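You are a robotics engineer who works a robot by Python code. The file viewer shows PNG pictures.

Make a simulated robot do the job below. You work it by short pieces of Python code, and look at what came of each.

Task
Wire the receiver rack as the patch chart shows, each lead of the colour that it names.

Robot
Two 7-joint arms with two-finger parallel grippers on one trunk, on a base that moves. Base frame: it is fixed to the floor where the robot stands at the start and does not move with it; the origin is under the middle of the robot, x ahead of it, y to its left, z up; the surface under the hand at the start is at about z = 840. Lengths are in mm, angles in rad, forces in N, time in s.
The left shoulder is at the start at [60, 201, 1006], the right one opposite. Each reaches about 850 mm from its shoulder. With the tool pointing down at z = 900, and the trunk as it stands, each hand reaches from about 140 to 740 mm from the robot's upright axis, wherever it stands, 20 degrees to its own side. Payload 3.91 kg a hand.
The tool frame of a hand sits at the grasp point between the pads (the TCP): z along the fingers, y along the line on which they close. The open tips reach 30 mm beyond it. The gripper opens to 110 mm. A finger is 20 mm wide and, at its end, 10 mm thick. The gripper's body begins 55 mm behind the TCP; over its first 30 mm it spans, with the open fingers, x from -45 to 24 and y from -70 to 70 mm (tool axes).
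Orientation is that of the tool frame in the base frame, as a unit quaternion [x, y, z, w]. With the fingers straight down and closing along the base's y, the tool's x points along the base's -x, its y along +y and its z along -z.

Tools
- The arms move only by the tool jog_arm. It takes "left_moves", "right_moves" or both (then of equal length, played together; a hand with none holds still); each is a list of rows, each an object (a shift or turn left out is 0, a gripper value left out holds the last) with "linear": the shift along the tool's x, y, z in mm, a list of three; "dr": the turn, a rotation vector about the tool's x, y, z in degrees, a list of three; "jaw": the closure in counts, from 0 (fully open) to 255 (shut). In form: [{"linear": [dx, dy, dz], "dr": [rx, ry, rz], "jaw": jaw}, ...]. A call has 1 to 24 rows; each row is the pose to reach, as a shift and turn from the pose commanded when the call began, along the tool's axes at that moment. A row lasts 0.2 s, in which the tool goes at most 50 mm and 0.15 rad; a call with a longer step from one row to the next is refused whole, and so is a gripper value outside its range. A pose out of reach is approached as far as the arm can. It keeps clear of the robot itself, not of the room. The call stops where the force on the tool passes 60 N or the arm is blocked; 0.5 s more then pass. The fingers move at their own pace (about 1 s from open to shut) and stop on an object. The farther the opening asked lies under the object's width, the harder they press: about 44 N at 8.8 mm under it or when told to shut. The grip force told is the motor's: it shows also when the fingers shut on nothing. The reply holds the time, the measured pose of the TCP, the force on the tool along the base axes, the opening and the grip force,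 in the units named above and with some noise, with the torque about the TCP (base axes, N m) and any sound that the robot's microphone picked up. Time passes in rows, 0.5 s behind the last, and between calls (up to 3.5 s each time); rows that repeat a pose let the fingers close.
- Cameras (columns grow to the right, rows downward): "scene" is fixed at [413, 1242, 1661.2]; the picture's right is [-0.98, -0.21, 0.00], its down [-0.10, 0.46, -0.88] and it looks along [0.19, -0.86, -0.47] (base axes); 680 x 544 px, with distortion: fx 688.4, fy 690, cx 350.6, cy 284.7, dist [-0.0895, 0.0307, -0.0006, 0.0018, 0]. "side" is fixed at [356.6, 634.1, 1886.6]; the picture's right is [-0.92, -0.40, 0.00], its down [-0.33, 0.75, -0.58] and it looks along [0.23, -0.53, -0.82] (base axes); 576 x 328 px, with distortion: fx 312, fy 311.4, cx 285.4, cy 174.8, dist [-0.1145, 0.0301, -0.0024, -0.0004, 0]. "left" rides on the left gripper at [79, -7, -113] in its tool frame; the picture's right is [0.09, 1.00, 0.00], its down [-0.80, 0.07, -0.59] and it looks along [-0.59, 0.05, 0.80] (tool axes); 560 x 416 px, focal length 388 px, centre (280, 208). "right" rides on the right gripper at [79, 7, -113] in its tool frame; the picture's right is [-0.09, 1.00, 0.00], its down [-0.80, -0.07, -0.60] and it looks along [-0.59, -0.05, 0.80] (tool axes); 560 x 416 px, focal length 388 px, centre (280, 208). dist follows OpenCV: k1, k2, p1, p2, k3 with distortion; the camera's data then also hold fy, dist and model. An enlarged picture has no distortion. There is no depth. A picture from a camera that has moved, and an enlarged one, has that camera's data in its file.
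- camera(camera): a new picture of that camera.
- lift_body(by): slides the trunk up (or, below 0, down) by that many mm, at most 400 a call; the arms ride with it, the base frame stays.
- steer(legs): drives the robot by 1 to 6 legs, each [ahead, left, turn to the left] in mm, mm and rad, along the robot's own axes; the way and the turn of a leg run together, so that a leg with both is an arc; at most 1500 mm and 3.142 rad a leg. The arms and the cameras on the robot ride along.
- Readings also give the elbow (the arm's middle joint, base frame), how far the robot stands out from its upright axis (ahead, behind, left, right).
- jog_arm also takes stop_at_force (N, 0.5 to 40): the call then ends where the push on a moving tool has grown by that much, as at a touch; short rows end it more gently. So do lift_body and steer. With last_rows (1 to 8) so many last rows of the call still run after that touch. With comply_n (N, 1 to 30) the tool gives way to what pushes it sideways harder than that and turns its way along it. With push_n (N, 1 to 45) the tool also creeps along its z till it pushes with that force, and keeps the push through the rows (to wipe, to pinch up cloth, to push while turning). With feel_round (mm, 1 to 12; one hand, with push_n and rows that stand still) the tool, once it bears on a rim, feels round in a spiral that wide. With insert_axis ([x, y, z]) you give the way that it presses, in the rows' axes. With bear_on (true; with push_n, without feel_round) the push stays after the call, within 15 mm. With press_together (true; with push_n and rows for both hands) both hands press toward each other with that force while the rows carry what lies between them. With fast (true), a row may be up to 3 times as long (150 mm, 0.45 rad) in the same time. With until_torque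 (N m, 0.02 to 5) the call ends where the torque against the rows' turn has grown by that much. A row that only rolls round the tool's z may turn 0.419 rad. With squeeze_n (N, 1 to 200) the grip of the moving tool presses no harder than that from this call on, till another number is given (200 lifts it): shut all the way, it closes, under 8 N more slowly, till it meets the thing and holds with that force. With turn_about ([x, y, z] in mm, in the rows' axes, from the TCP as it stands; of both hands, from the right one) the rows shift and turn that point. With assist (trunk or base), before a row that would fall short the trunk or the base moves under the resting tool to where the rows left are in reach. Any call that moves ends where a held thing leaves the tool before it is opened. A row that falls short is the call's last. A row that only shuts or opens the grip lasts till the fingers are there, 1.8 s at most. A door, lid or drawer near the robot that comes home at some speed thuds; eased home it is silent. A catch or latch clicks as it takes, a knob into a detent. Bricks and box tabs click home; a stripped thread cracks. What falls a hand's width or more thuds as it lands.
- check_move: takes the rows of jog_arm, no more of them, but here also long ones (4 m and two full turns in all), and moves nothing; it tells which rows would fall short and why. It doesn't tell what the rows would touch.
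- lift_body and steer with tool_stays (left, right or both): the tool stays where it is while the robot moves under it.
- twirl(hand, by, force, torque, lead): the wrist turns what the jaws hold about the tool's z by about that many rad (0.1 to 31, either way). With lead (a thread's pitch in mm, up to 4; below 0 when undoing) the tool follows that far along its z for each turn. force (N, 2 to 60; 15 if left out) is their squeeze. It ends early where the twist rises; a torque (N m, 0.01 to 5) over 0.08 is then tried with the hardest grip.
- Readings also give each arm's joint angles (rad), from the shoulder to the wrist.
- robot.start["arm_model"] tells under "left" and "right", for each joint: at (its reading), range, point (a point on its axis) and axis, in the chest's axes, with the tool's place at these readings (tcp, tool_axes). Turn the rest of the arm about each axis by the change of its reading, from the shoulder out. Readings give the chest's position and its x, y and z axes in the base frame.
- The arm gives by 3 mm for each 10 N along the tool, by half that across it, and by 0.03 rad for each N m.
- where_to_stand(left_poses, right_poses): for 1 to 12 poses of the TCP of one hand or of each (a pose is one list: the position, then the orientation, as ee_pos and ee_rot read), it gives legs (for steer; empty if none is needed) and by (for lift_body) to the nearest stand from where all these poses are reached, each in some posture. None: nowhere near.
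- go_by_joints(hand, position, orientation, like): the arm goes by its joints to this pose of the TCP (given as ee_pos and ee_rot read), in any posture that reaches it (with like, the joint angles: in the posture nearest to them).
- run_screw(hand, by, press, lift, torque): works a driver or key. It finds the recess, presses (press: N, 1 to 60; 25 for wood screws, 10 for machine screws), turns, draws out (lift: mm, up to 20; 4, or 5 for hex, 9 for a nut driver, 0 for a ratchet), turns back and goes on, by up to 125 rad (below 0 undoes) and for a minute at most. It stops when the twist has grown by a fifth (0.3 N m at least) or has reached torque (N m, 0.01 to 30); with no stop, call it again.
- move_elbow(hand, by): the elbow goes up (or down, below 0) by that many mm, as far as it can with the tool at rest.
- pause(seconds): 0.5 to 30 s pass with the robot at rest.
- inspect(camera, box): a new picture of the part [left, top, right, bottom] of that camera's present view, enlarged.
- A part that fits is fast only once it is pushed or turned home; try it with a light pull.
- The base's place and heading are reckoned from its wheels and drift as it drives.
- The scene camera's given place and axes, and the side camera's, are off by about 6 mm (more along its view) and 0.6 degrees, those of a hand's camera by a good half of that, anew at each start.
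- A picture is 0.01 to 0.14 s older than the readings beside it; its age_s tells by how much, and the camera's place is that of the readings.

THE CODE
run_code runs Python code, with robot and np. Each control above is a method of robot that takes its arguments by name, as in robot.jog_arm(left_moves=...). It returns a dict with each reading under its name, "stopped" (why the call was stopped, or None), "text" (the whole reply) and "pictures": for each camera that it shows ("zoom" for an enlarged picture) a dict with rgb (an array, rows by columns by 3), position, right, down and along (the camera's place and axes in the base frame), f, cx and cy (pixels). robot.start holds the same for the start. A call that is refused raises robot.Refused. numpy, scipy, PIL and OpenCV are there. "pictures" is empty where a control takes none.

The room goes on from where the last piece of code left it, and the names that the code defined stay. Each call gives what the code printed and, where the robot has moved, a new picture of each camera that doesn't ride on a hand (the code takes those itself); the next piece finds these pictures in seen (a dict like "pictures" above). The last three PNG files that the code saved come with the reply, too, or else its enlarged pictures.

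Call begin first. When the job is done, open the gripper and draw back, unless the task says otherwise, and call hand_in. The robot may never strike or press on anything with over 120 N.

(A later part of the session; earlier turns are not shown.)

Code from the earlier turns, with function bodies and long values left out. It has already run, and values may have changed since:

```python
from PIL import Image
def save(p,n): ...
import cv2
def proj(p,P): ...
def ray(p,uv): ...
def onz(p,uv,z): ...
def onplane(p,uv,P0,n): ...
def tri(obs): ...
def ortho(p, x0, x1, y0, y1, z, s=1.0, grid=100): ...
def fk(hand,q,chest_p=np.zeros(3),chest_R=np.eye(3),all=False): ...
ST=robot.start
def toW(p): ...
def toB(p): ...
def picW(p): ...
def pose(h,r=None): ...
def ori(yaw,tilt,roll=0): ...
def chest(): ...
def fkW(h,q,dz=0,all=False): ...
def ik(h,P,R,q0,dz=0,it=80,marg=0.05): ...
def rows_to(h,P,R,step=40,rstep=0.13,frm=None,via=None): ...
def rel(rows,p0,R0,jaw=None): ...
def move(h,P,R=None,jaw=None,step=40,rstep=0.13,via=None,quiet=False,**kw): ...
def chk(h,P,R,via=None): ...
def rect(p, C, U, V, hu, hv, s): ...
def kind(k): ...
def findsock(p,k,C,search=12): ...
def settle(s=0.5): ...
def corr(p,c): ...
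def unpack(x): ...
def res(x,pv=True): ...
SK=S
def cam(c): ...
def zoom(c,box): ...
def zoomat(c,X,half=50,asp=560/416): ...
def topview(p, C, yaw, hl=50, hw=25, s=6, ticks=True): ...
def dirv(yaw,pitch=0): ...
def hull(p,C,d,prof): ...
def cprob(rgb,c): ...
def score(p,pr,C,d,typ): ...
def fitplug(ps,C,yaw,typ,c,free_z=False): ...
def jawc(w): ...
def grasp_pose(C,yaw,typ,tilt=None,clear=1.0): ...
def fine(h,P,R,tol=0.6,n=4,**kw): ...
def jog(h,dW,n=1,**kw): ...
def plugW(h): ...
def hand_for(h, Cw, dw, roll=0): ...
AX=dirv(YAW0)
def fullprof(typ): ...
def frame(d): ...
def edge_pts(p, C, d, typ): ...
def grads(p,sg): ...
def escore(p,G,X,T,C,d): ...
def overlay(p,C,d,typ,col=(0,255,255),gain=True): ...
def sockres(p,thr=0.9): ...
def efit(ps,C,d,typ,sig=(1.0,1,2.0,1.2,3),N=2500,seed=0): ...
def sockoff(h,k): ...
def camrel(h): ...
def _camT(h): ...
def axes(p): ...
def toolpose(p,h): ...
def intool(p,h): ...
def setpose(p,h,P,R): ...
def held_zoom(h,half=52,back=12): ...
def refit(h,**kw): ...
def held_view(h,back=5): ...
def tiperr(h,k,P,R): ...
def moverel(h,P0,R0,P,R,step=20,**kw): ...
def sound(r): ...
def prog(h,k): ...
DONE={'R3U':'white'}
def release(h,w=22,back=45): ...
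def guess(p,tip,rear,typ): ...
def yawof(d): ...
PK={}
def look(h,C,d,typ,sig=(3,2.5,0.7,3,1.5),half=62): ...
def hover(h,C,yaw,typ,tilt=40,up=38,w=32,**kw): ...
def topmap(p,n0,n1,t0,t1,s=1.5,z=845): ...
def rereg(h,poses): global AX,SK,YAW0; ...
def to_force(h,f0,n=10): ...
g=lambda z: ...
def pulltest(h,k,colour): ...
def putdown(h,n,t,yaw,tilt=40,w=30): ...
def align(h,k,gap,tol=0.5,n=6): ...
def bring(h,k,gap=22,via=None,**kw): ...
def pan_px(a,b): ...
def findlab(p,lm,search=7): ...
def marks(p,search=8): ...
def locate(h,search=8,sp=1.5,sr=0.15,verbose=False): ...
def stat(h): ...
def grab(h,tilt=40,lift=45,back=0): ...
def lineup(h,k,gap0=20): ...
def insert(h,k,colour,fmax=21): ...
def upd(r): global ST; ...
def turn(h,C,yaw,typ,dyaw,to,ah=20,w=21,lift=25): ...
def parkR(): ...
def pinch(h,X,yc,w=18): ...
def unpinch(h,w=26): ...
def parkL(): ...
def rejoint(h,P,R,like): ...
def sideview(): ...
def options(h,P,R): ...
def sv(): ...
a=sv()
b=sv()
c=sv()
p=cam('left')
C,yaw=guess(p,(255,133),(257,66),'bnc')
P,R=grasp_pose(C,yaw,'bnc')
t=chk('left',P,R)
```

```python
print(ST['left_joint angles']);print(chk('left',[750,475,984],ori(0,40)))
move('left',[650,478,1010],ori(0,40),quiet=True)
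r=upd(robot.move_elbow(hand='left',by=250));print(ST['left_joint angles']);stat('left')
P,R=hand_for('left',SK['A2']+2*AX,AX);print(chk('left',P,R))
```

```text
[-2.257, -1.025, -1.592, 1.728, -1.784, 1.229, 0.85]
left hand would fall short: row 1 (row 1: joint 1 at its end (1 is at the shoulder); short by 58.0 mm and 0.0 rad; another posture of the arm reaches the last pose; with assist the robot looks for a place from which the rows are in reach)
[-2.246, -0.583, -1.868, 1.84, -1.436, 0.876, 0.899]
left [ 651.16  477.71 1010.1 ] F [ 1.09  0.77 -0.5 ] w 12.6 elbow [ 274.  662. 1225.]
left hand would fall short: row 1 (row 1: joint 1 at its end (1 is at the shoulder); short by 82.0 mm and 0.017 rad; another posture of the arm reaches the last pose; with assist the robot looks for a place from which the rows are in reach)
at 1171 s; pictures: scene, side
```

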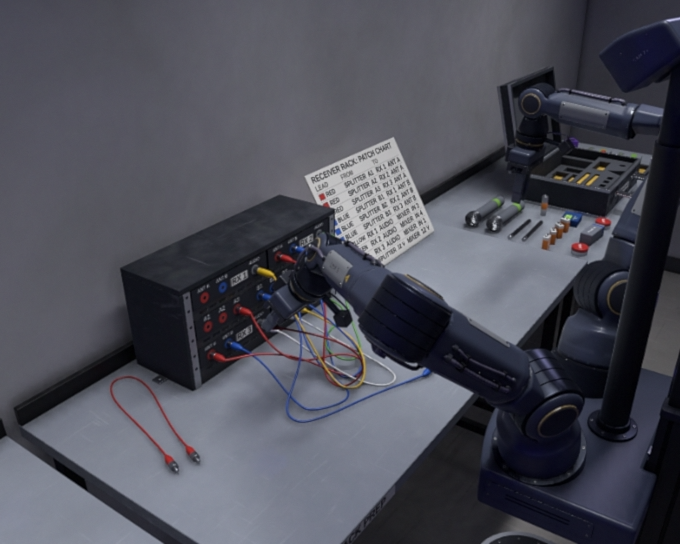

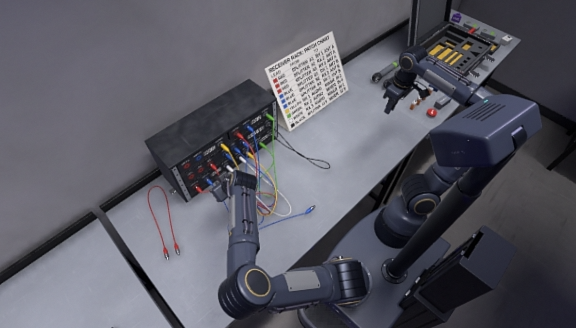

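```python
P=np.array([560,460,1090.]);R=ori(0,40);move('left',P,R,step=20,quiet=True);q0=np.array(ST['left_joint angles']);print(q0)
q,ok=ik('left',P,R,[0,0.1,0,2.0,-0.5,0.4,0.5]);print(q,ok)
for s in np.linspace(0,1,6):
    pp,rr,pts,_=fkW('left',q0+s*(q-q0),0,True);print(pp.round(),rr[:,2],pts[3].round())
```

```text
[-1.74 -0.34 -1.25  1.98 -1.11  0.97  0.81]
[-0.16 -0.06  0.04  1.97 -0.67  0.67  0.49] True
[ 557.  459. 1090.] [ 0.64 -0.   -0.77] [ 177.  647. 1269.]
[ 549.  471. 1112.] [ 0.68  0.01 -0.74] [ 144.  632. 1281.]
[ 544.  474. 1123.] [ 0.69  0.02 -0.72] [ 124.  609. 1294.]
[ 545.  471. 1123.] [ 0.69  0.03 -0.72] [ 118.  585. 1307.]
[ 551.  465. 1111.] [ 0.67  0.03 -0.74] [ 124.  564. 1318.]
[ 560.  460. 1090.] [ 0.64  0.   -0.77] [ 140.  550. 1325.]
at 1173 s; pictures: scene, side
```

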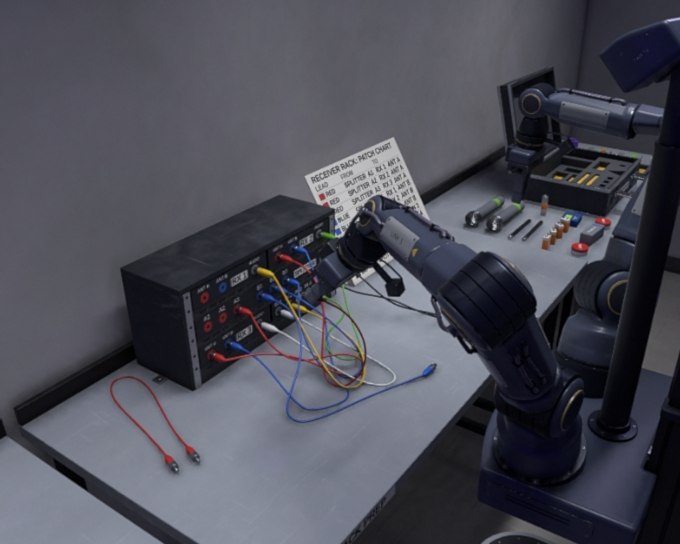

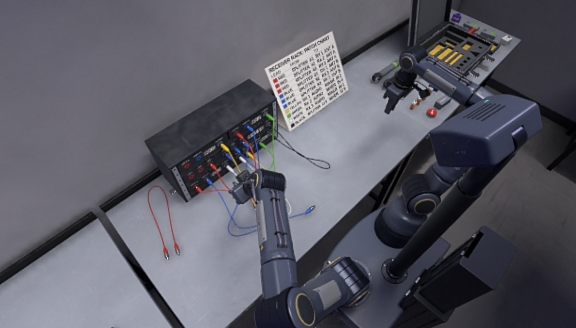

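```python
rejoint('left',P,R,q)
P2,R2=hand_for('left',SK['A2']+2*AX,AX);t=chk('left',P2,R2);print(t)
if t.startswith('every'):
    move('left',[650,475,1000],ori(0,40),step=15,quiet=True);bring('left','A2',gap=45);lineup('left','A2');stat('left')
```

```text
True [-0.16 -0.06  0.04  1.97 -0.67  0.67  0.49]
[-0.286, -0.061, -0.072, 1.97, -0.682, 0.681, 0.499]
left [ 558.88  458.66 1091.4 ] F [0.65 0.26 0.4 ] w 12.6 elbow [ 139.  551. 1324.]
every row is in reach
efit d(along,side,up,yaw,pitch) [ 0.8   0.04 -0.28  0.19  0.05] score 0.29
locate ['lA3', 'lB1', 'lR3A', 'lR3U', 'lRX3'] shift [ 0.64  0.42 -0.55] [-0.02  0.05  0.04] rms 0.02
  tip [-3.6  -0.1   0.21  0.05  0.  ] sockets 4 tries 3
left [747.62 474.95 983.7 ] F [ 0.47 -0.89 -0.2 ] w 12.6 elbow [ 338.  518. 1280.]
at 1182 s; pictures: scene, side, a.png
```

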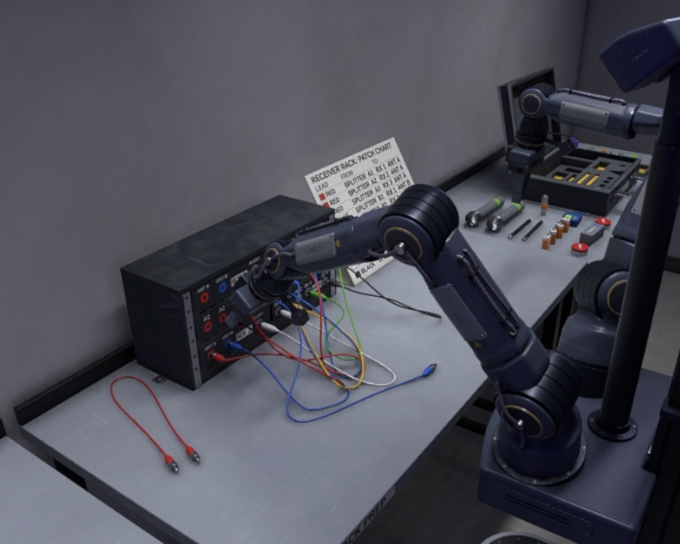

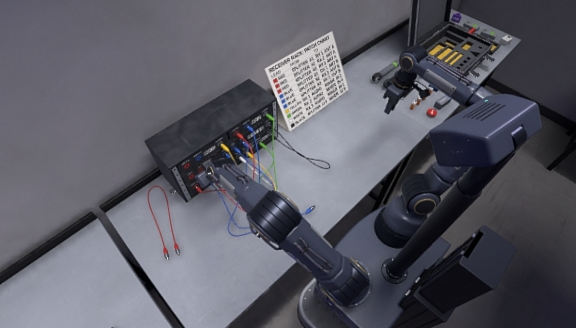

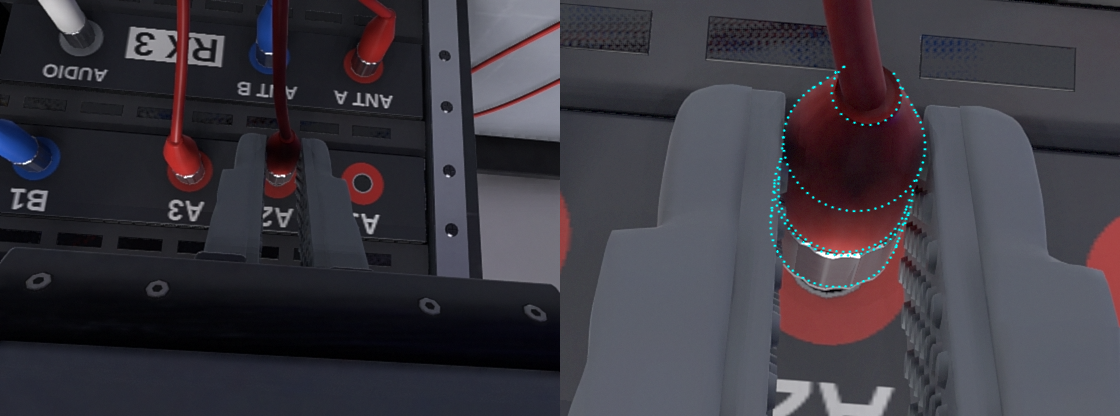

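```python
if insert('left','A2','red'):
    release('left',w=22);move('left',[560,540,1100],ori(10,15),quiet=True)
    upd(robot.steer(legs=[[0,190,0]]));print(chest()[0])
    move('left',[650,730,1000],ori(60,0),jaw=0,quiet=True);p=cam('left');save(p,'a.png');stat('left');print(ST['left_joint angles'])
    for n in(655,600,550,500):
        for tl in(40,34):
            P,R=grasp_pose([n,710,847],162,'bnc',tl);o=options('left',P,R);print(n,tl,[[x for x in o if x[1][6]*s>0][:1] for s in(-1,1)])
```

```text
depth [ 1.07  0.13  0.1   0.06 -0.47] 6 F [-2.62 -0.19 -2.1 ] M [-0.01  0.15 -0.03] []
  depth [ 9.27  0.15 -0.07  0.17 -0.82] 6 F [-7.57 -0.47 -0.6 ] M [-0.01  0.17 -0.06] ['heard: snap']
  depth [ 9.27  0.15  0.    0.19 -0.15] 6 F [ 3.25  0.77 -3.4 ] M [0.02 0.08 0.02] []
left [ 729.46  475.05 1020.1 ] F [ 0.85  0.02 -0.4 ] w 21.5 elbow [ 312.  525. 1296.]
[ 100.58  421.36 1008.4 ]
left [648.72 730.94 999.4 ] F [-0.11 -0.26 -0.5 ] w 110.2 elbow [ 344.  716. 1278.]
[-0.037, 0.578, -0.162, 1.201, -0.264, 1.337, 0.998]
655 40 [[], []]
655 34 [[], [(0.07, array([-0.09,  1.34, -0.65,  0.43,  0.02,  1.94,  2.68]), array([ 487.,  627., 1093.]))]]
600 40 [[], [(0.19, array([-0.2 ,  1.22, -0.67,  0.81, -0.02,  1.82,  2.67]), array([ 470.,  609., 1142.]))]]
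600 34 [[], [(0.33, array([-0.24,  1.14, -0.67,  0.94, -0.  ,  1.68,  2.68]), array([ 458.,  609., 1168.]))]]
550 40 [[], [(0.36, array([-0.37,  1.15, -0.89,  1.14,  0.1 ,  1.65,  2.58]), array([ 447.,  569., 1177.]))]]
550 34 [[(0.05, array([ 0.47,  1.06,  0.84,  1.23, -1.01,  1.91, -2.95]), array([ 422.,  810., 1118.]))], [(0.46, array([-0.46,  1.16, -1.05,  1.23,  0.26,  1.55,  2.48]), array([ 438.,  544., 1183.]))]]
500 40 [[(0.11, array([ 0.49,  1.  ,  0.76,  1.4 , -0.91,  1.89, -2.9 ]), array([ 409.,  815., 1137.]))], [(0.48, array([-0.53,  1.16, -1.09,  1.4 ,  0.22,  1.53,  2.46]), array([ 426.,  526., 1192.]))]]
500 34 [[(0.1, array([ 0.51,  0.92,  0.76,  1.48, -0.9 ,  1.77, -2.9 ]), array([ 393.,  822., 1156.]))], [(0.55, array([-0.56,  1.09, -1.08,  1.48,  0.24,  1.42,  2.45]), array([ 413.,  532., 1212.]))]]
at 1199 s; pictures: scene, side, a.png
```

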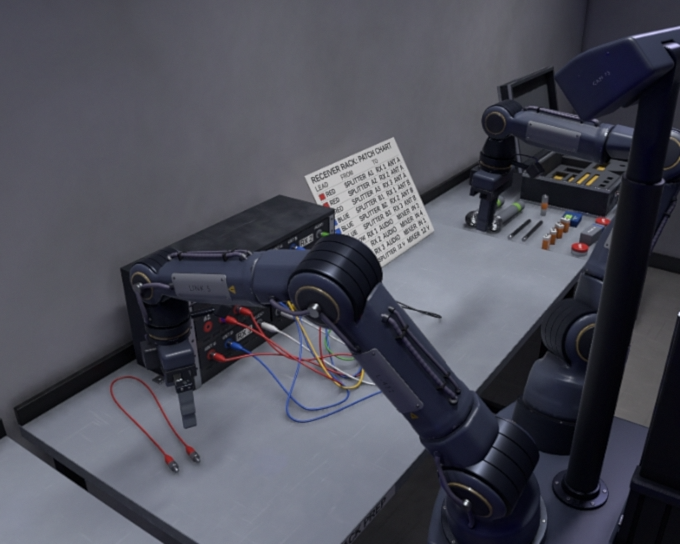

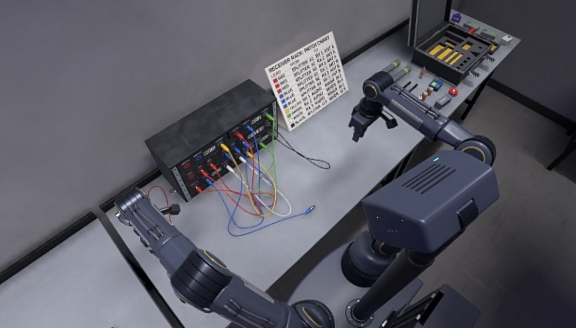

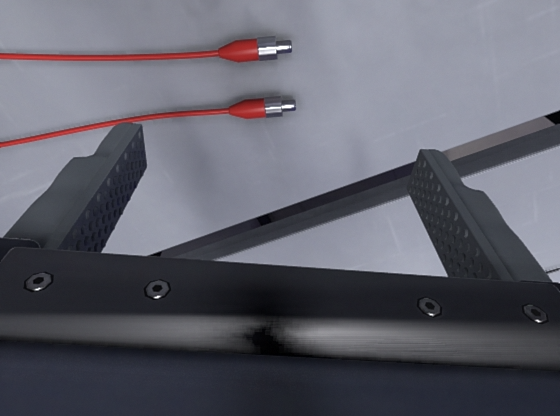

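```python
R1=guess(p,(292,46),(220,52),'bnc');R2=guess(p,(296,105),(229,111),'bnc')
move('left',[660,730,960],ori(R2[1],0),jaw=jawc(24),quiet=True);print(ST['left_joint angles'])
C,yaw=R2;to=C+115*dirv(170)-10*dirv(yaw);im=turn('left',C,yaw,'bnc',0,to[:2],ah=27,w=24,lift=8)
move('left',[600,730,1000],ori(150,0),jaw=0,quiet=True);p=cam('left');Image.fromarray(np.hstack([im[:,560:],p['rgb']])).save('a.png')
```

```text
guess [645.53 719.02 847.1 ] 160.2 len 47.3 47.8
guess [659.23 756.79 847.1 ] 161.0 len 48.2 47.8
[-0.225, 0.696, -0.543, 1.211, -0.009, 1.236, 2.613]
efit d(along,side,up,yaw,pitch) [-1.25  0.48 -0.59 -0.36 -0.71] score 0.29
plug [660.3  756.04 846.29] 160.7
touch [ 1.42 -0.9   1.31]
left [669.52 752.61 877.  ] F [-0.09 -0.04  0.4 ] w 12.9 elbow [ 407.  683. 1234.]
left [557.58 773.93 871.8 ] F [ 0.13  0.48 -0.3 ] w 12.9 elbow [ 337.  697. 1287.]
at 1219 s; pictures: scene, side, a.png
```

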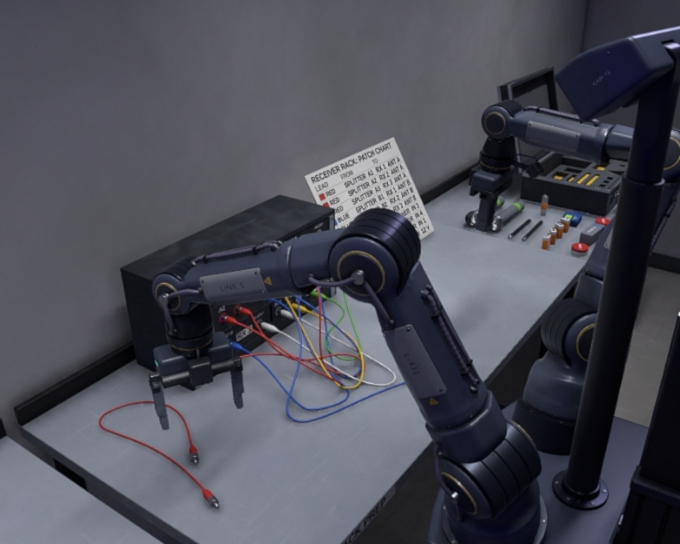

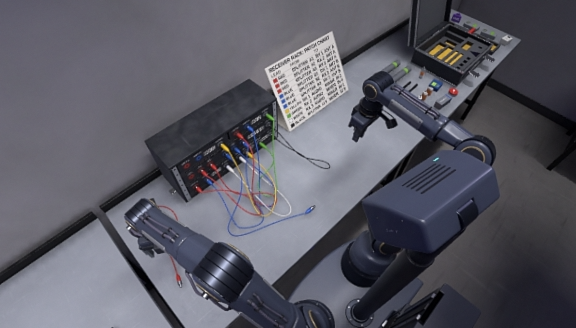

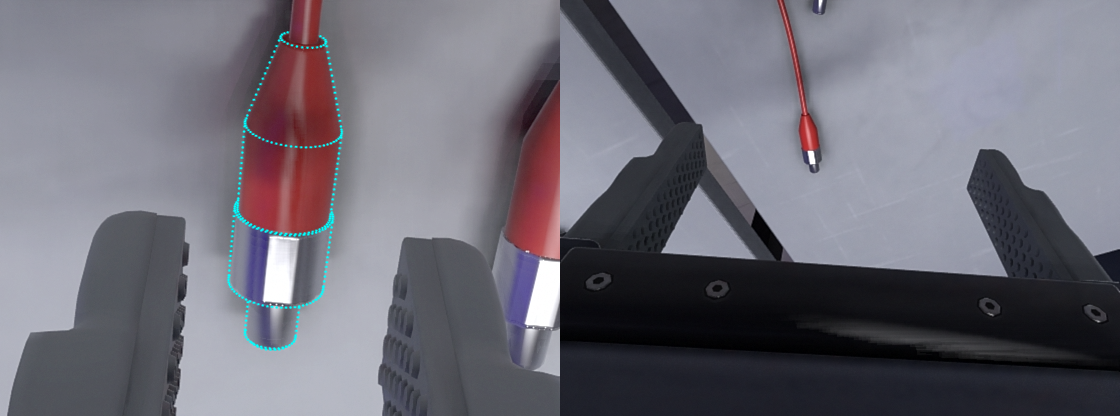

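```python
R2=guess(p,(255,172),(245,114),'bnc')
move('left',[650,720,960],ori(140,0),jaw=jawc(40),quiet=True);p=cam('left');save(p,'a.png')
```

```text
guess [545.35 777.34 847.1 ] 162.1 len 48.7 47.8
left at [652.67 718.51 960.4 ] err [ 2.67 -1.49  0.4 ] rot err 0.28 F [ 0.07  0.35 -0.2 ] w 39.7
at 1220 s; pictures: scene, side, a.png
```

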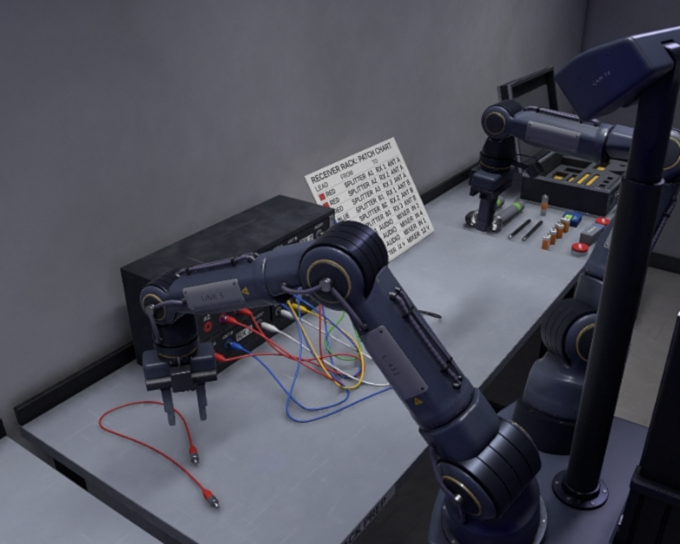

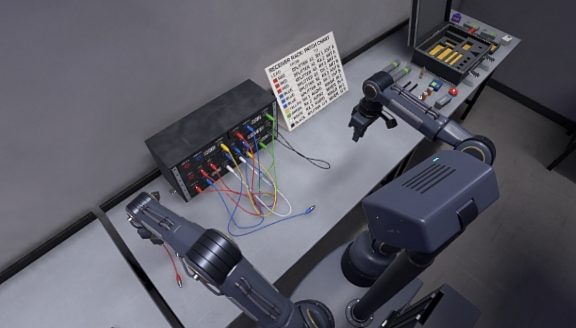

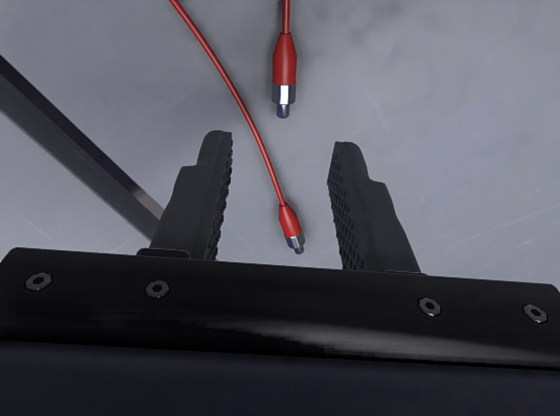

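```python
C,yaw=R2;P,R=grasp_pose(C,yaw,'bnc');t=chk('left',P,R);print(t)
if t.startswith('every'):
    im=hover('left',C,yaw,'bnc',w=26);Image.fromarray(im).save('b.png');print(ST['left_joint angles'])
    if np.linalg.norm(PK['left']['C']-C)<5 and grab('left',lift=130):
        move('left',[570,690,1020],ori(110,40),step=12,rstep=0.07,quiet=True)
        move('left',[590,590,1020],ori(50,40),step=12,rstep=0.07,quiet=True);stat('left');print(ST['left_joint angles'])
```

```text
every row is in reach
left at [580.15 766.11 908.4 ] err [-3.29  1.11  0.39] rot err 0.14 F [0.33 0.24 0.4 ] w 26.0
efit d(along,side,up,yaw,pitch) [-1.5   1.11 -1.08 -0.3  -0.45] score 0.34
plug [546.46 775.92 845.88] 161.8
[-0.194, 0.991, -0.691, 1.084, -0.145, 1.709, 2.581]
touch [0.53 0.32 1.91]
left [ 578.21  768.78 1001.5 ] F [-0.02  0.32 -0.1 ] w 12.8 elbow [ 412.  638. 1234.]
left at [ 569.94  686.49 1018.7 ] err [-0.06 -3.51 -1.3 ] rot err 0.23 F [ 0.58 -0.09  0.2 ] w 12.8
left [ 589.23  591.5  1021.1 ] F [ 0.95 -0.48 -0.3 ] w 12.8 elbow [ 264.  617. 1332.]
[-0.845, 0.485, -0.454, 1.787, -0.932, 1.063, 1.772]
at 1239 s; pictures: scene, side, b.png
```

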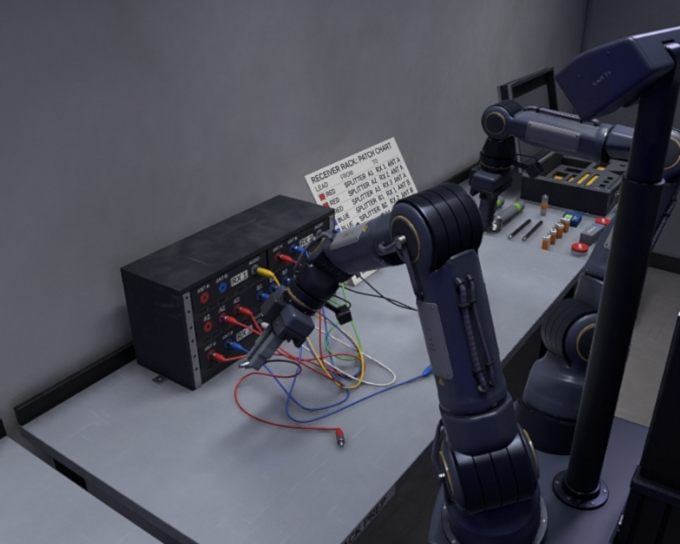

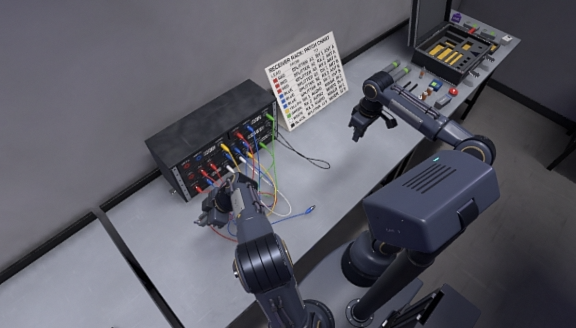

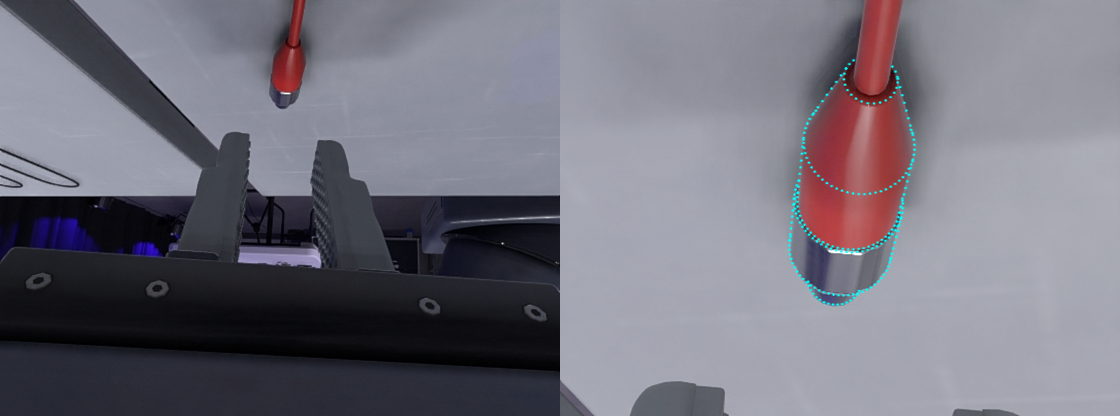

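```python
ims=[]
def scv():return cv2.resize(zoom('scene',[200,330,450,530])['rgb'],(380,304))
move('left',[660,570,1020],ori(45,40),step=10,rstep=0.05,quiet=True);ims.append(scv())
move('left',[680,545,1005],ori(22,40),step=10,rstep=0.05,quiet=True);ims.append(scv())
Image.fromarray(np.hstack(ims)).save('a.png')
```

```text
left at [ 678.39  544.05 1007.4 ] err [-1.61 -0.95  2.4 ] rot err 0.46 F [-0.26  0.65  0.4 ] w 12.8
at 1245 s; pictures: scene, side, a.png
```

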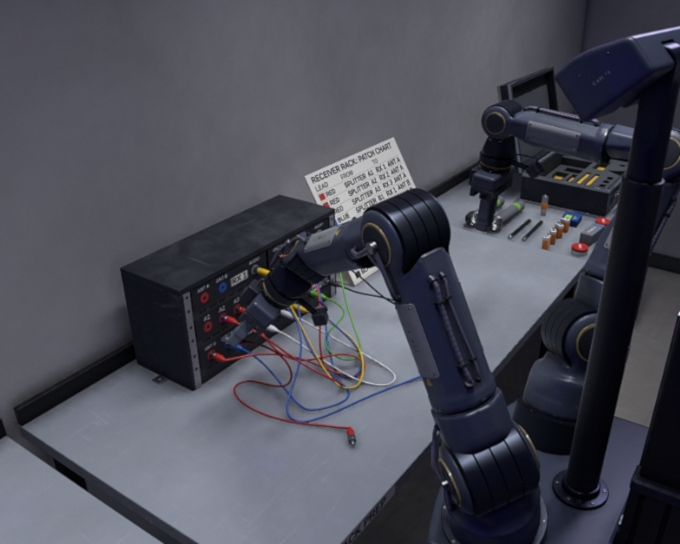

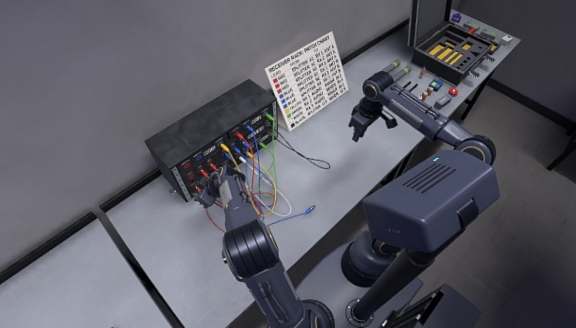

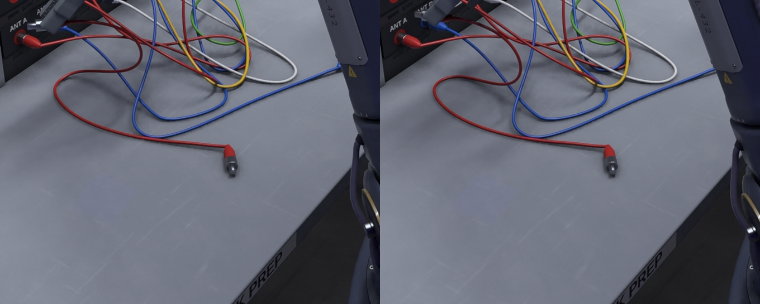

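```python
P,R=hand_for('left',SK['A1']-(10+40)*AX,AX);move('left',P,R,step=8,rstep=0.05,quiet=True);lineup('left','A1');stat('left')
```

```text
efit d(along,side,up,yaw,pitch) [-0.5   0.13 -2.16  0.47 -0.31] score 0.30
locate ['lA1', 'lA2', 'lA3', 'lR3B'] shift [-0.31 -1.32  0.26] [-0.02 -0.04  0.01] rms 0.02
  tip [-4.67  0.52 -0.51 -0.43  0.26] sockets 3 tries 6
left [749.1  520.41 983.9 ] F [ 0.15  0.17 -0.3 ] w 12.8 elbow [ 361.  640. 1280.]
at 1251 s; pictures: scene, side, a.png
```

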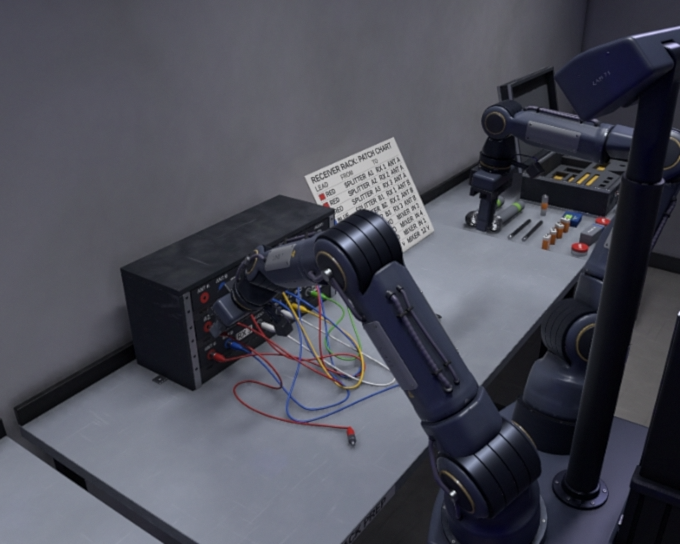

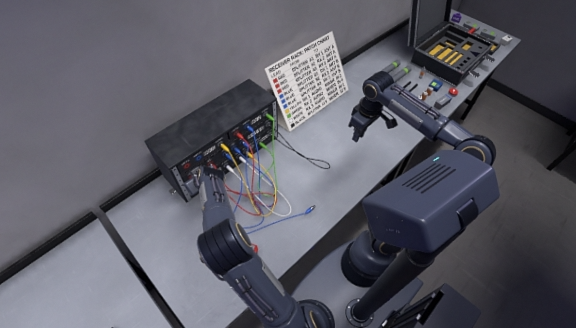

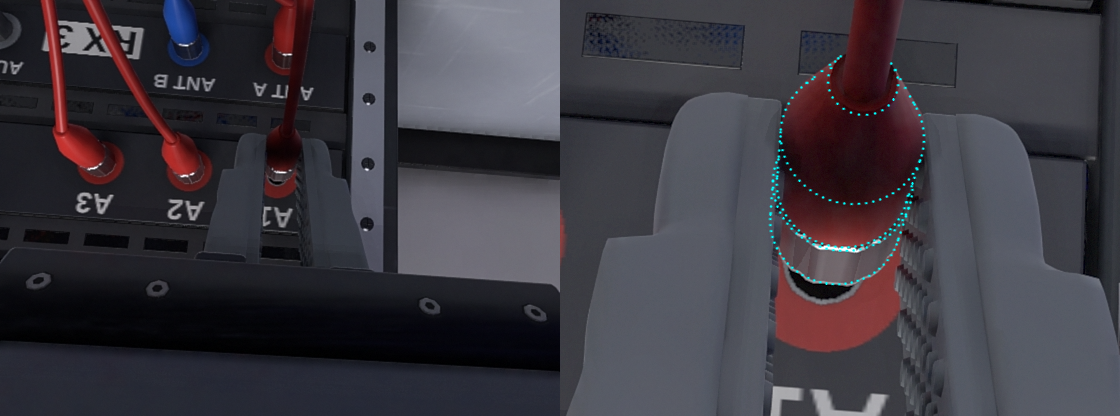

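```python
if insert('left','A1','red'):
    release('left',w=22);move('left',[600,540,1080],ori(30,20),quiet=True)
    move('left',[460,530,975],ori(125,3),jaw=0,quiet=True);p=cam('left');save(p,'a.png');print(ST['left_joint angles'])
```

```text
depth [ 2.52  0.17 -0.33 -0.37  0.03] 3 F [-3.92  0.9  -0.1 ] M [ 0.03  0.1  -0.01] []
  depth [ 9.66  0.23 -0.33 -0.09 -0.43] 3 F [-6.8  -0.26  2.3 ] M [0.02 0.12 0.07] ['heard: snap']
  depth [ 9.5   0.23 -0.24 -0.44  0.33] 3 F [2.84 0.72 0.4 ] M [ 0.01 -0.08  0.04] []
left [ 732.87  518.92 1018.5 ] F [ 0.26 -0.11 -0.6 ] w 21.5 elbow [ 338.  651. 1294.]
[-0.773, 0.328, -0.358, 1.946, -0.262, 1.093, 2.754]
at 1266 s; pictures: scene, side, a.png
```

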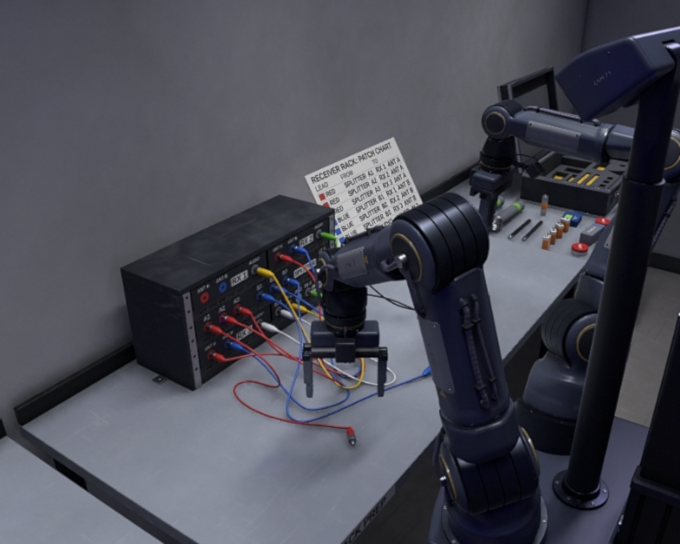

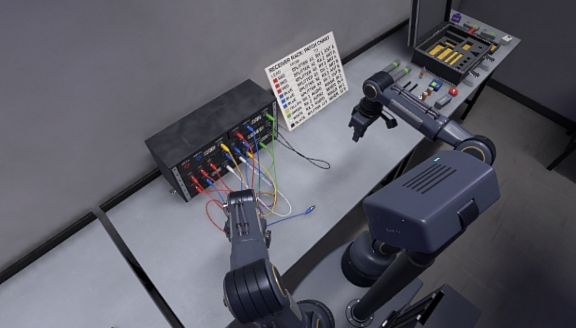

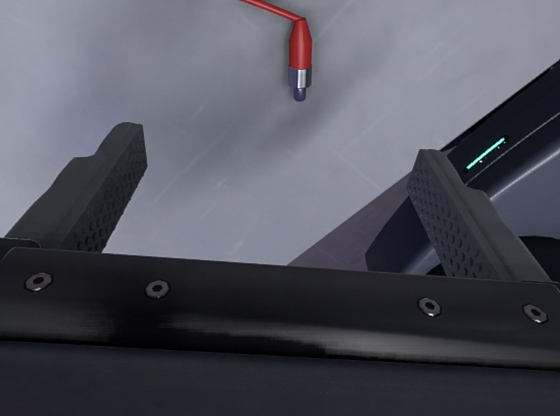

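```python
C,yaw=guess(p,(299,100),(302,20),'bnc');P,R=grasp_pose(C,yaw,'bnc');t=chk('left',P,R);print(t)
if t.startswith('every'):
    im=hover('left',C,yaw,'bnc',w=26);Image.fromarray(im).save('b.png');print(ST['left_joint angles'])
    if np.linalg.norm(PK['left']['C']-C)<5 and grab('left',lift=200):
        move('left',[540,560,1100],ori(60,40),step=15,rstep=0.08,quiet=True)
        move('left',[640,525,1070],ori(0,40),step=15,rstep=0.08,quiet=True);stat('left');print(ST['left_joint angles'])
        P2,R2=hand_for('left',SK['R1A']+2*AX,AX);t=chk('left',P2,R2);print(t)
        if t.startswith('every'):bring('left','R1A',gap=45);lineup('left','R1A');stat('left')
```

```text
guess [448.68 529.69 847.1 ] 130.5 len 47.1 47.8
every row is in reach
efit d(along,side,up,yaw,pitch) [ 0.13  0.51 -0.48  1.29 -0.66] score 0.31
plug [447.91 529.19 846.41] 131.8
[-0.822, 0.93, -0.435, 1.567, -0.197, 1.524, 2.843]
touch [ 1.74 -0.29  1.58]
left [ 469.99  505.14 1069.2 ] F [0.5  0.09 0.4 ] w 12.4 elbow [ 281.  529. 1312.]
left [ 642.4   524.76 1071.3 ] F [-0.63 -0.58 -0.1 ] w 12.3 elbow [ 249.  665. 1331.]
[-0.675, 0.356, -0.278, 1.717, -0.761, 0.668, 0.822]
every row is in reach
efit d(along,side,up,yaw,pitch) [-0.21  0.17 -0.79 -0.12  0.6 ] score 0.29
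locate ['R1B', 'lR1B', 'lA2', 'lA3', 'lRX1'] shift [ 0.19 -0.1  -0.23] [-0.01 -0.01  0.03] rms 0.05
  tip [-4.32 -0.09  0.42 -0.19  0.31] sockets 5 tries 4
left [ 749.67  519.78 1050.  ] F [-0.82 -0.11 -0.2 ] w 12.4 elbow [ 341.  630. 1299.]
at 1293 s; pictures: scene, side, b.png, a.png
```

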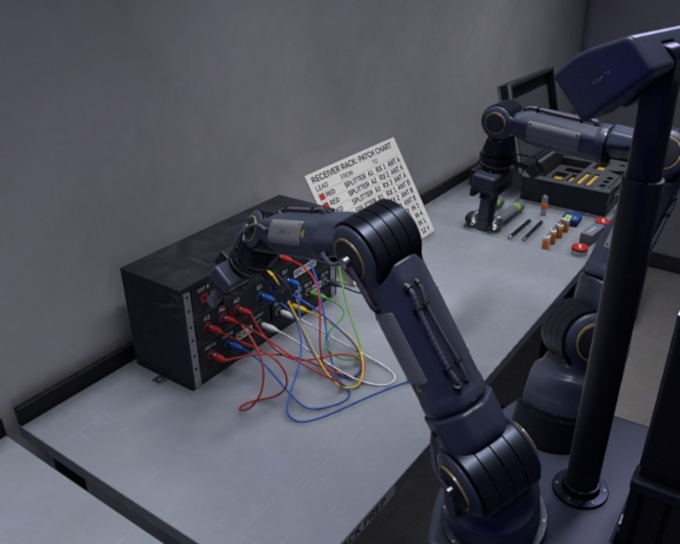

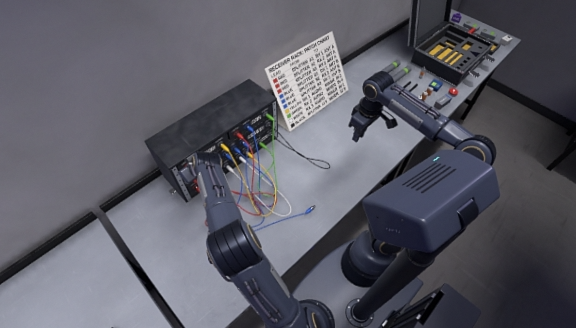

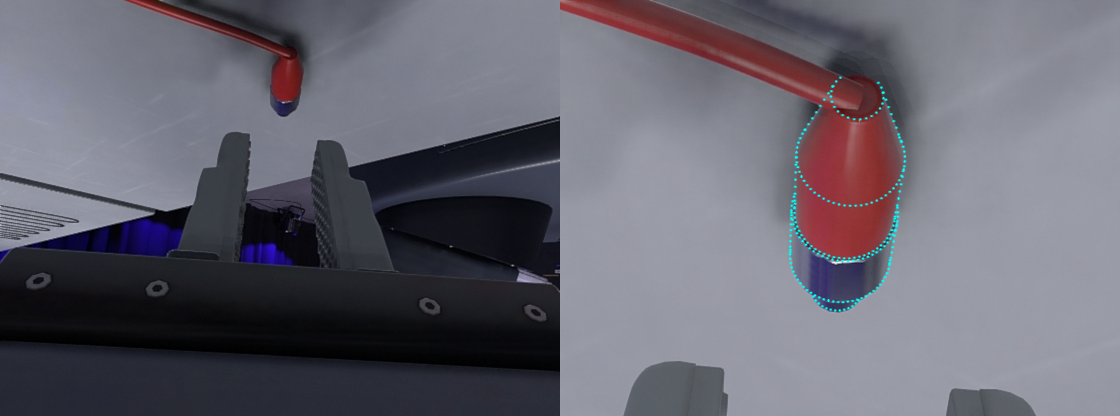

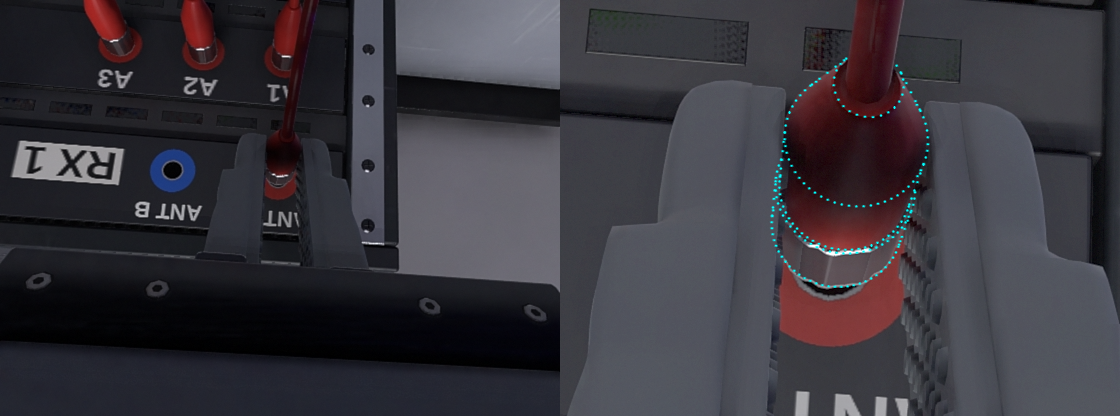

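```python
if insert('left','R1A','red'):
    release('left',w=24);move('left',[580,480,1130],ori(-20,20),quiet=True)
    move('left',[440,275,985],ori(-85,3),jaw=0,quiet=True);p=cam('left');save(p,'a.png');print(ST['left_joint angles'])
```

```text
depth [ 1.52  0.26  0.11 -0.    0.14] 5 F [-4.37  1.47 -0.7 ] M [0.03 0.1  0.05] []
  depth [ 9.25  0.27  0.06  0.04 -0.49] 5 F [-6.39  1.41 -0.3 ] M [0.06 0.13 0.04] ['heard: snap']
  depth [ 8.99  0.32  0.17 -0.26  0.06] 5 F [ 2.58  0.83 -1.7 ] M [0.03 0.04 0.08] []
left [ 732.77  517.05 1082.2 ] F [-1.28  0.24 -0.2 ] w 24.7 elbow [ 321.  638. 1310.]
[-0.745, 0.763, 0.307, 1.501, -0.407, 1.189, -0.284]
at 1308 s; pictures: scene, side, a.png
```

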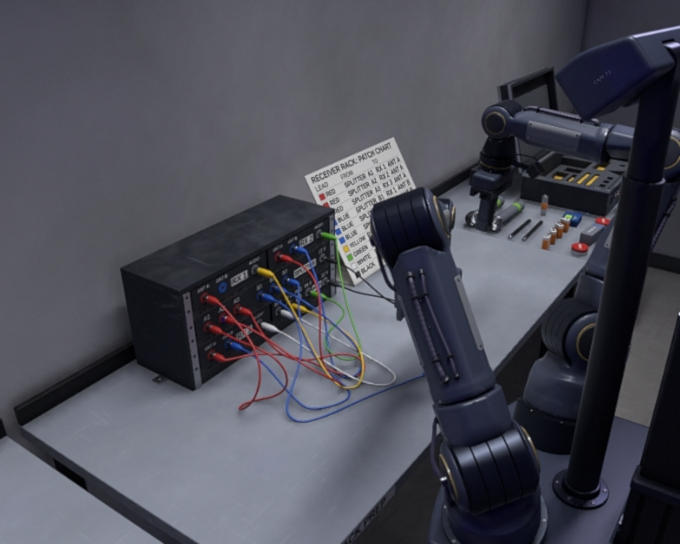

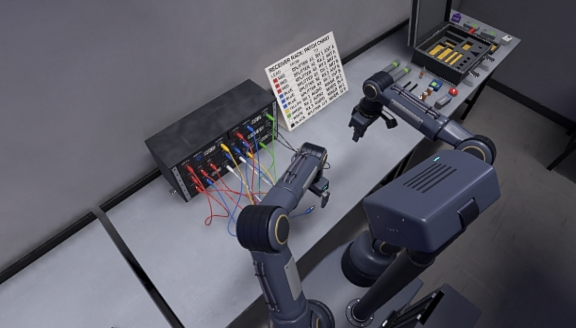

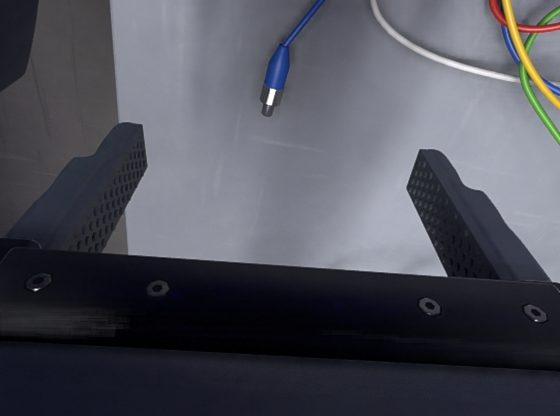

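```python
C,yaw=guess(p,(267,116),(286,45),'bnc');P,R=grasp_pose(C,yaw,'bnc');t=chk('left',P,R);print(t)
if t.startswith('every'):
    im=hover('left',C,yaw,'bnc',w=26);Image.fromarray(im).save('b.png')
    if np.linalg.norm(PK['left']['C']-C)<5 and grab('left',lift=200):
        move('left',[530,400,1120],ori(-40,40),step=15,rstep=0.08,quiet=True)
        move('left',[640,467,1080],ori(0,40),step=15,rstep=0.08,quiet=True);stat('left');print(ST['left_joint angles'])
        P2,R2=hand_for('left',SK['R1B']+2*AX,AX);t=chk('left',P2,R2);print(t)
        if t.startswith('every'):bring('left','R1B',gap=45);lineup('left','R1B');stat('left')
```

```text
guess [438.88 245.6  847.1 ] -94.4 len 49.2 47.8
every row is in reach
efit d(along,side,up,yaw,pitch) [-0.69 -0.52 -0.25  0.51 -0.36] score 0.33
plug [438.58 246.31 846.74] -93.9
touch [-1.91  0.19  0.25]
left [ 439.23  276.69 1071.8 ] F [ 0.17  0.39 -0.7 ] w 12.7 elbow [ 331.  691. 1295.]
left at [ 640.28  466.2  1076.1 ] err [ 0.28 -0.8  -3.9 ] rot err 0.22 F [-0.    0.54 -0.6 ] w 12.7
left [ 640.28  466.2  1076.1 ] F [-0.    0.54 -0.6 ] w 12.7 elbow [ 281.  665. 1324.]
[-0.541, 0.433, 0.051, 1.642, -0.942, 0.815, 1.033]
every row is in reach
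efit d(along,side,up,yaw,pitch) [ 0.04  0.06 -1.37 -0.2   0.23] score 0.28
locate ['lR1U', 'lA1', 'lA3', 'lB1', 'lR3A', 'lRX1'] shift [-0.21 -1.11 -0.73] [ 0.04  0.03 -0.04] rms 0.03
  tip [-3.9  -0.41  0.23 -0.28  0.31] sockets 6 tries 3
left [ 748.01  468.64 1049.9 ] F [ 0.76 -0.55 -0.4 ] w 12.7 elbow [ 358.  635. 1281.]
at 1332 s; pictures: scene, side, b.png, a.png
```

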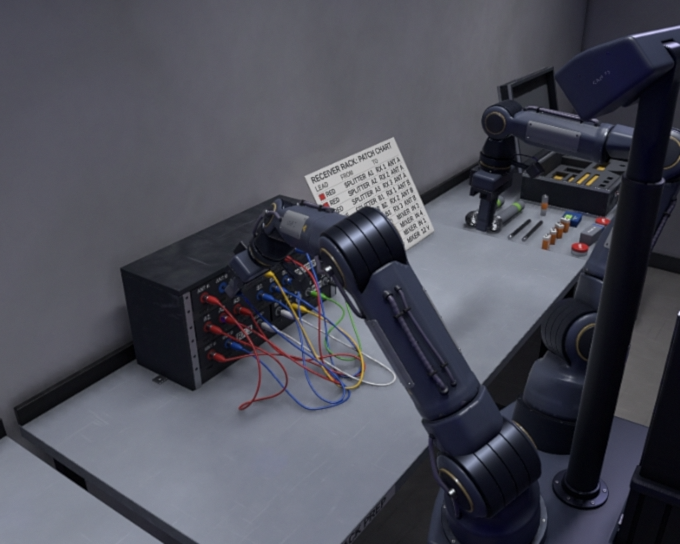

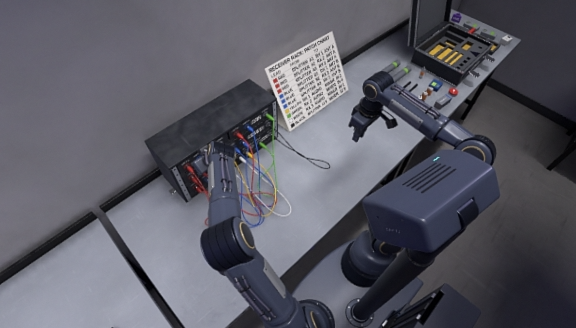

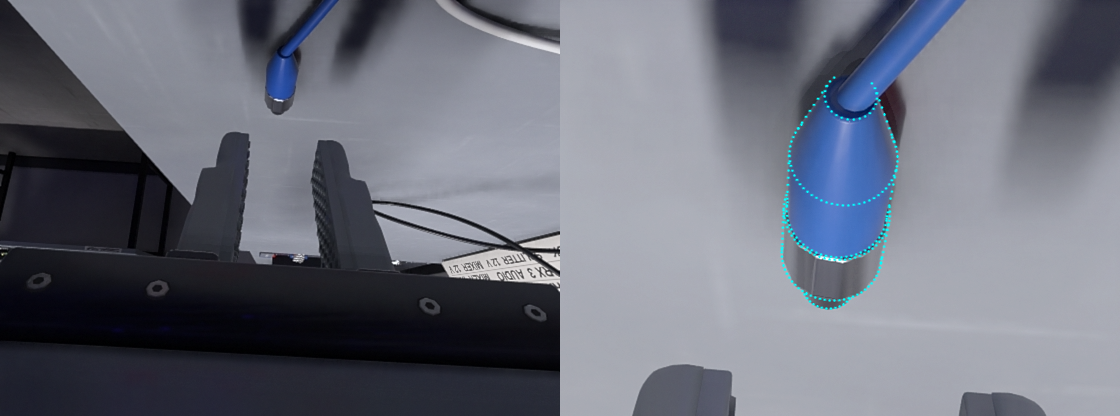

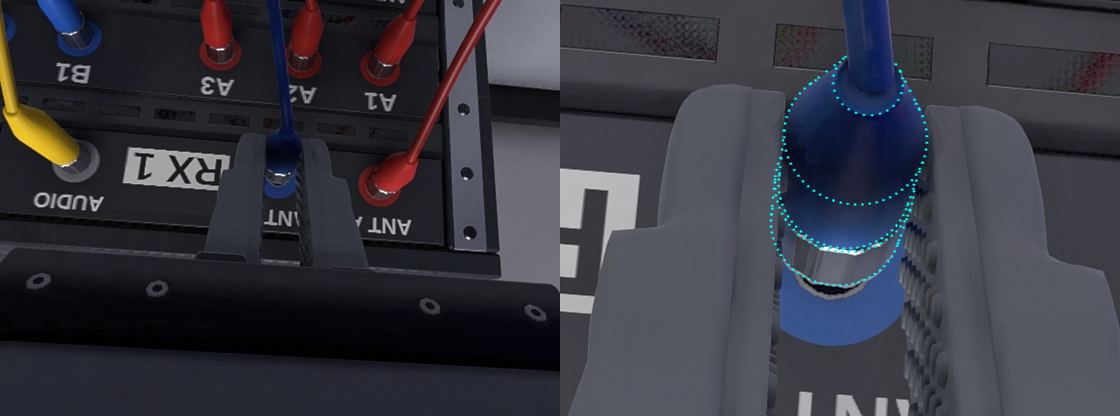

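```python
if insert('left','R1B','blue'):
    release('left',w=24);move('left',[560,520,1140],ori(0,25),quiet=True)
    move('left',[330,640,1150],ori(10,0),jaw=0,quiet=True);upd(robot.steer(legs=[[-90,-150,0]]));settle(2)
    print(DONE,len(DONE))
    save(zoom('scene',[190,255,300,372]),'a.png');save(zoom('scene',[260,220,360,325]),'b.png');save(zoom('scene',[300,130,445,290]),'c.png')
```

```text
depth [ 1.52  0.17  0.27 -0.22 -0.03] 7 F [-3.85  0.71 -1.6 ] M [0.03 0.15 0.05] []
  depth [ 9.35  0.13  0.19 -0.18 -0.4 ] 7 F [-5.11  0.63  0.1 ] M [-0.01  0.11  0.01] ['heard: snap']
  depth [ 9.36  0.15  0.24 -0.28  0.25] 7 F [ 4.72 -1.   -3.  ] M [-0.06 -0.04 -0.06] []
left [ 733.38  468.55 1085.5 ] F [-0.17 -0.39 -0.1 ] w 24.7 elbow [ 342.  642. 1294.]
left at [ 327.83  637.85 1150.7 ] err [-2.17 -2.15  0.7 ] rot err 0.24 F [-0.46 -0.19  1.3 ] w 110.0
{'R3U': 'white', 'IN1': 'white', 'IN2': 'yellow', 'IN4': 'green', 'R3B': 'blue', 'B3': 'blue', 'B2': 'blue', 'R2B': 'blue', 'R3A': 'red', 'A3': 'red', 'B1': 'blue', 'R1U': 'yellow', 'M12': 'black', 'S12': 'black', 'R2U': 'green', 'R2A': 'red', 'A2': 'red', 'A1': 'red', 'R1A': 'red', 'R1B': 'blue'} 20
at 1352 s; pictures: scene, side, a.png, b.png, c.png
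```

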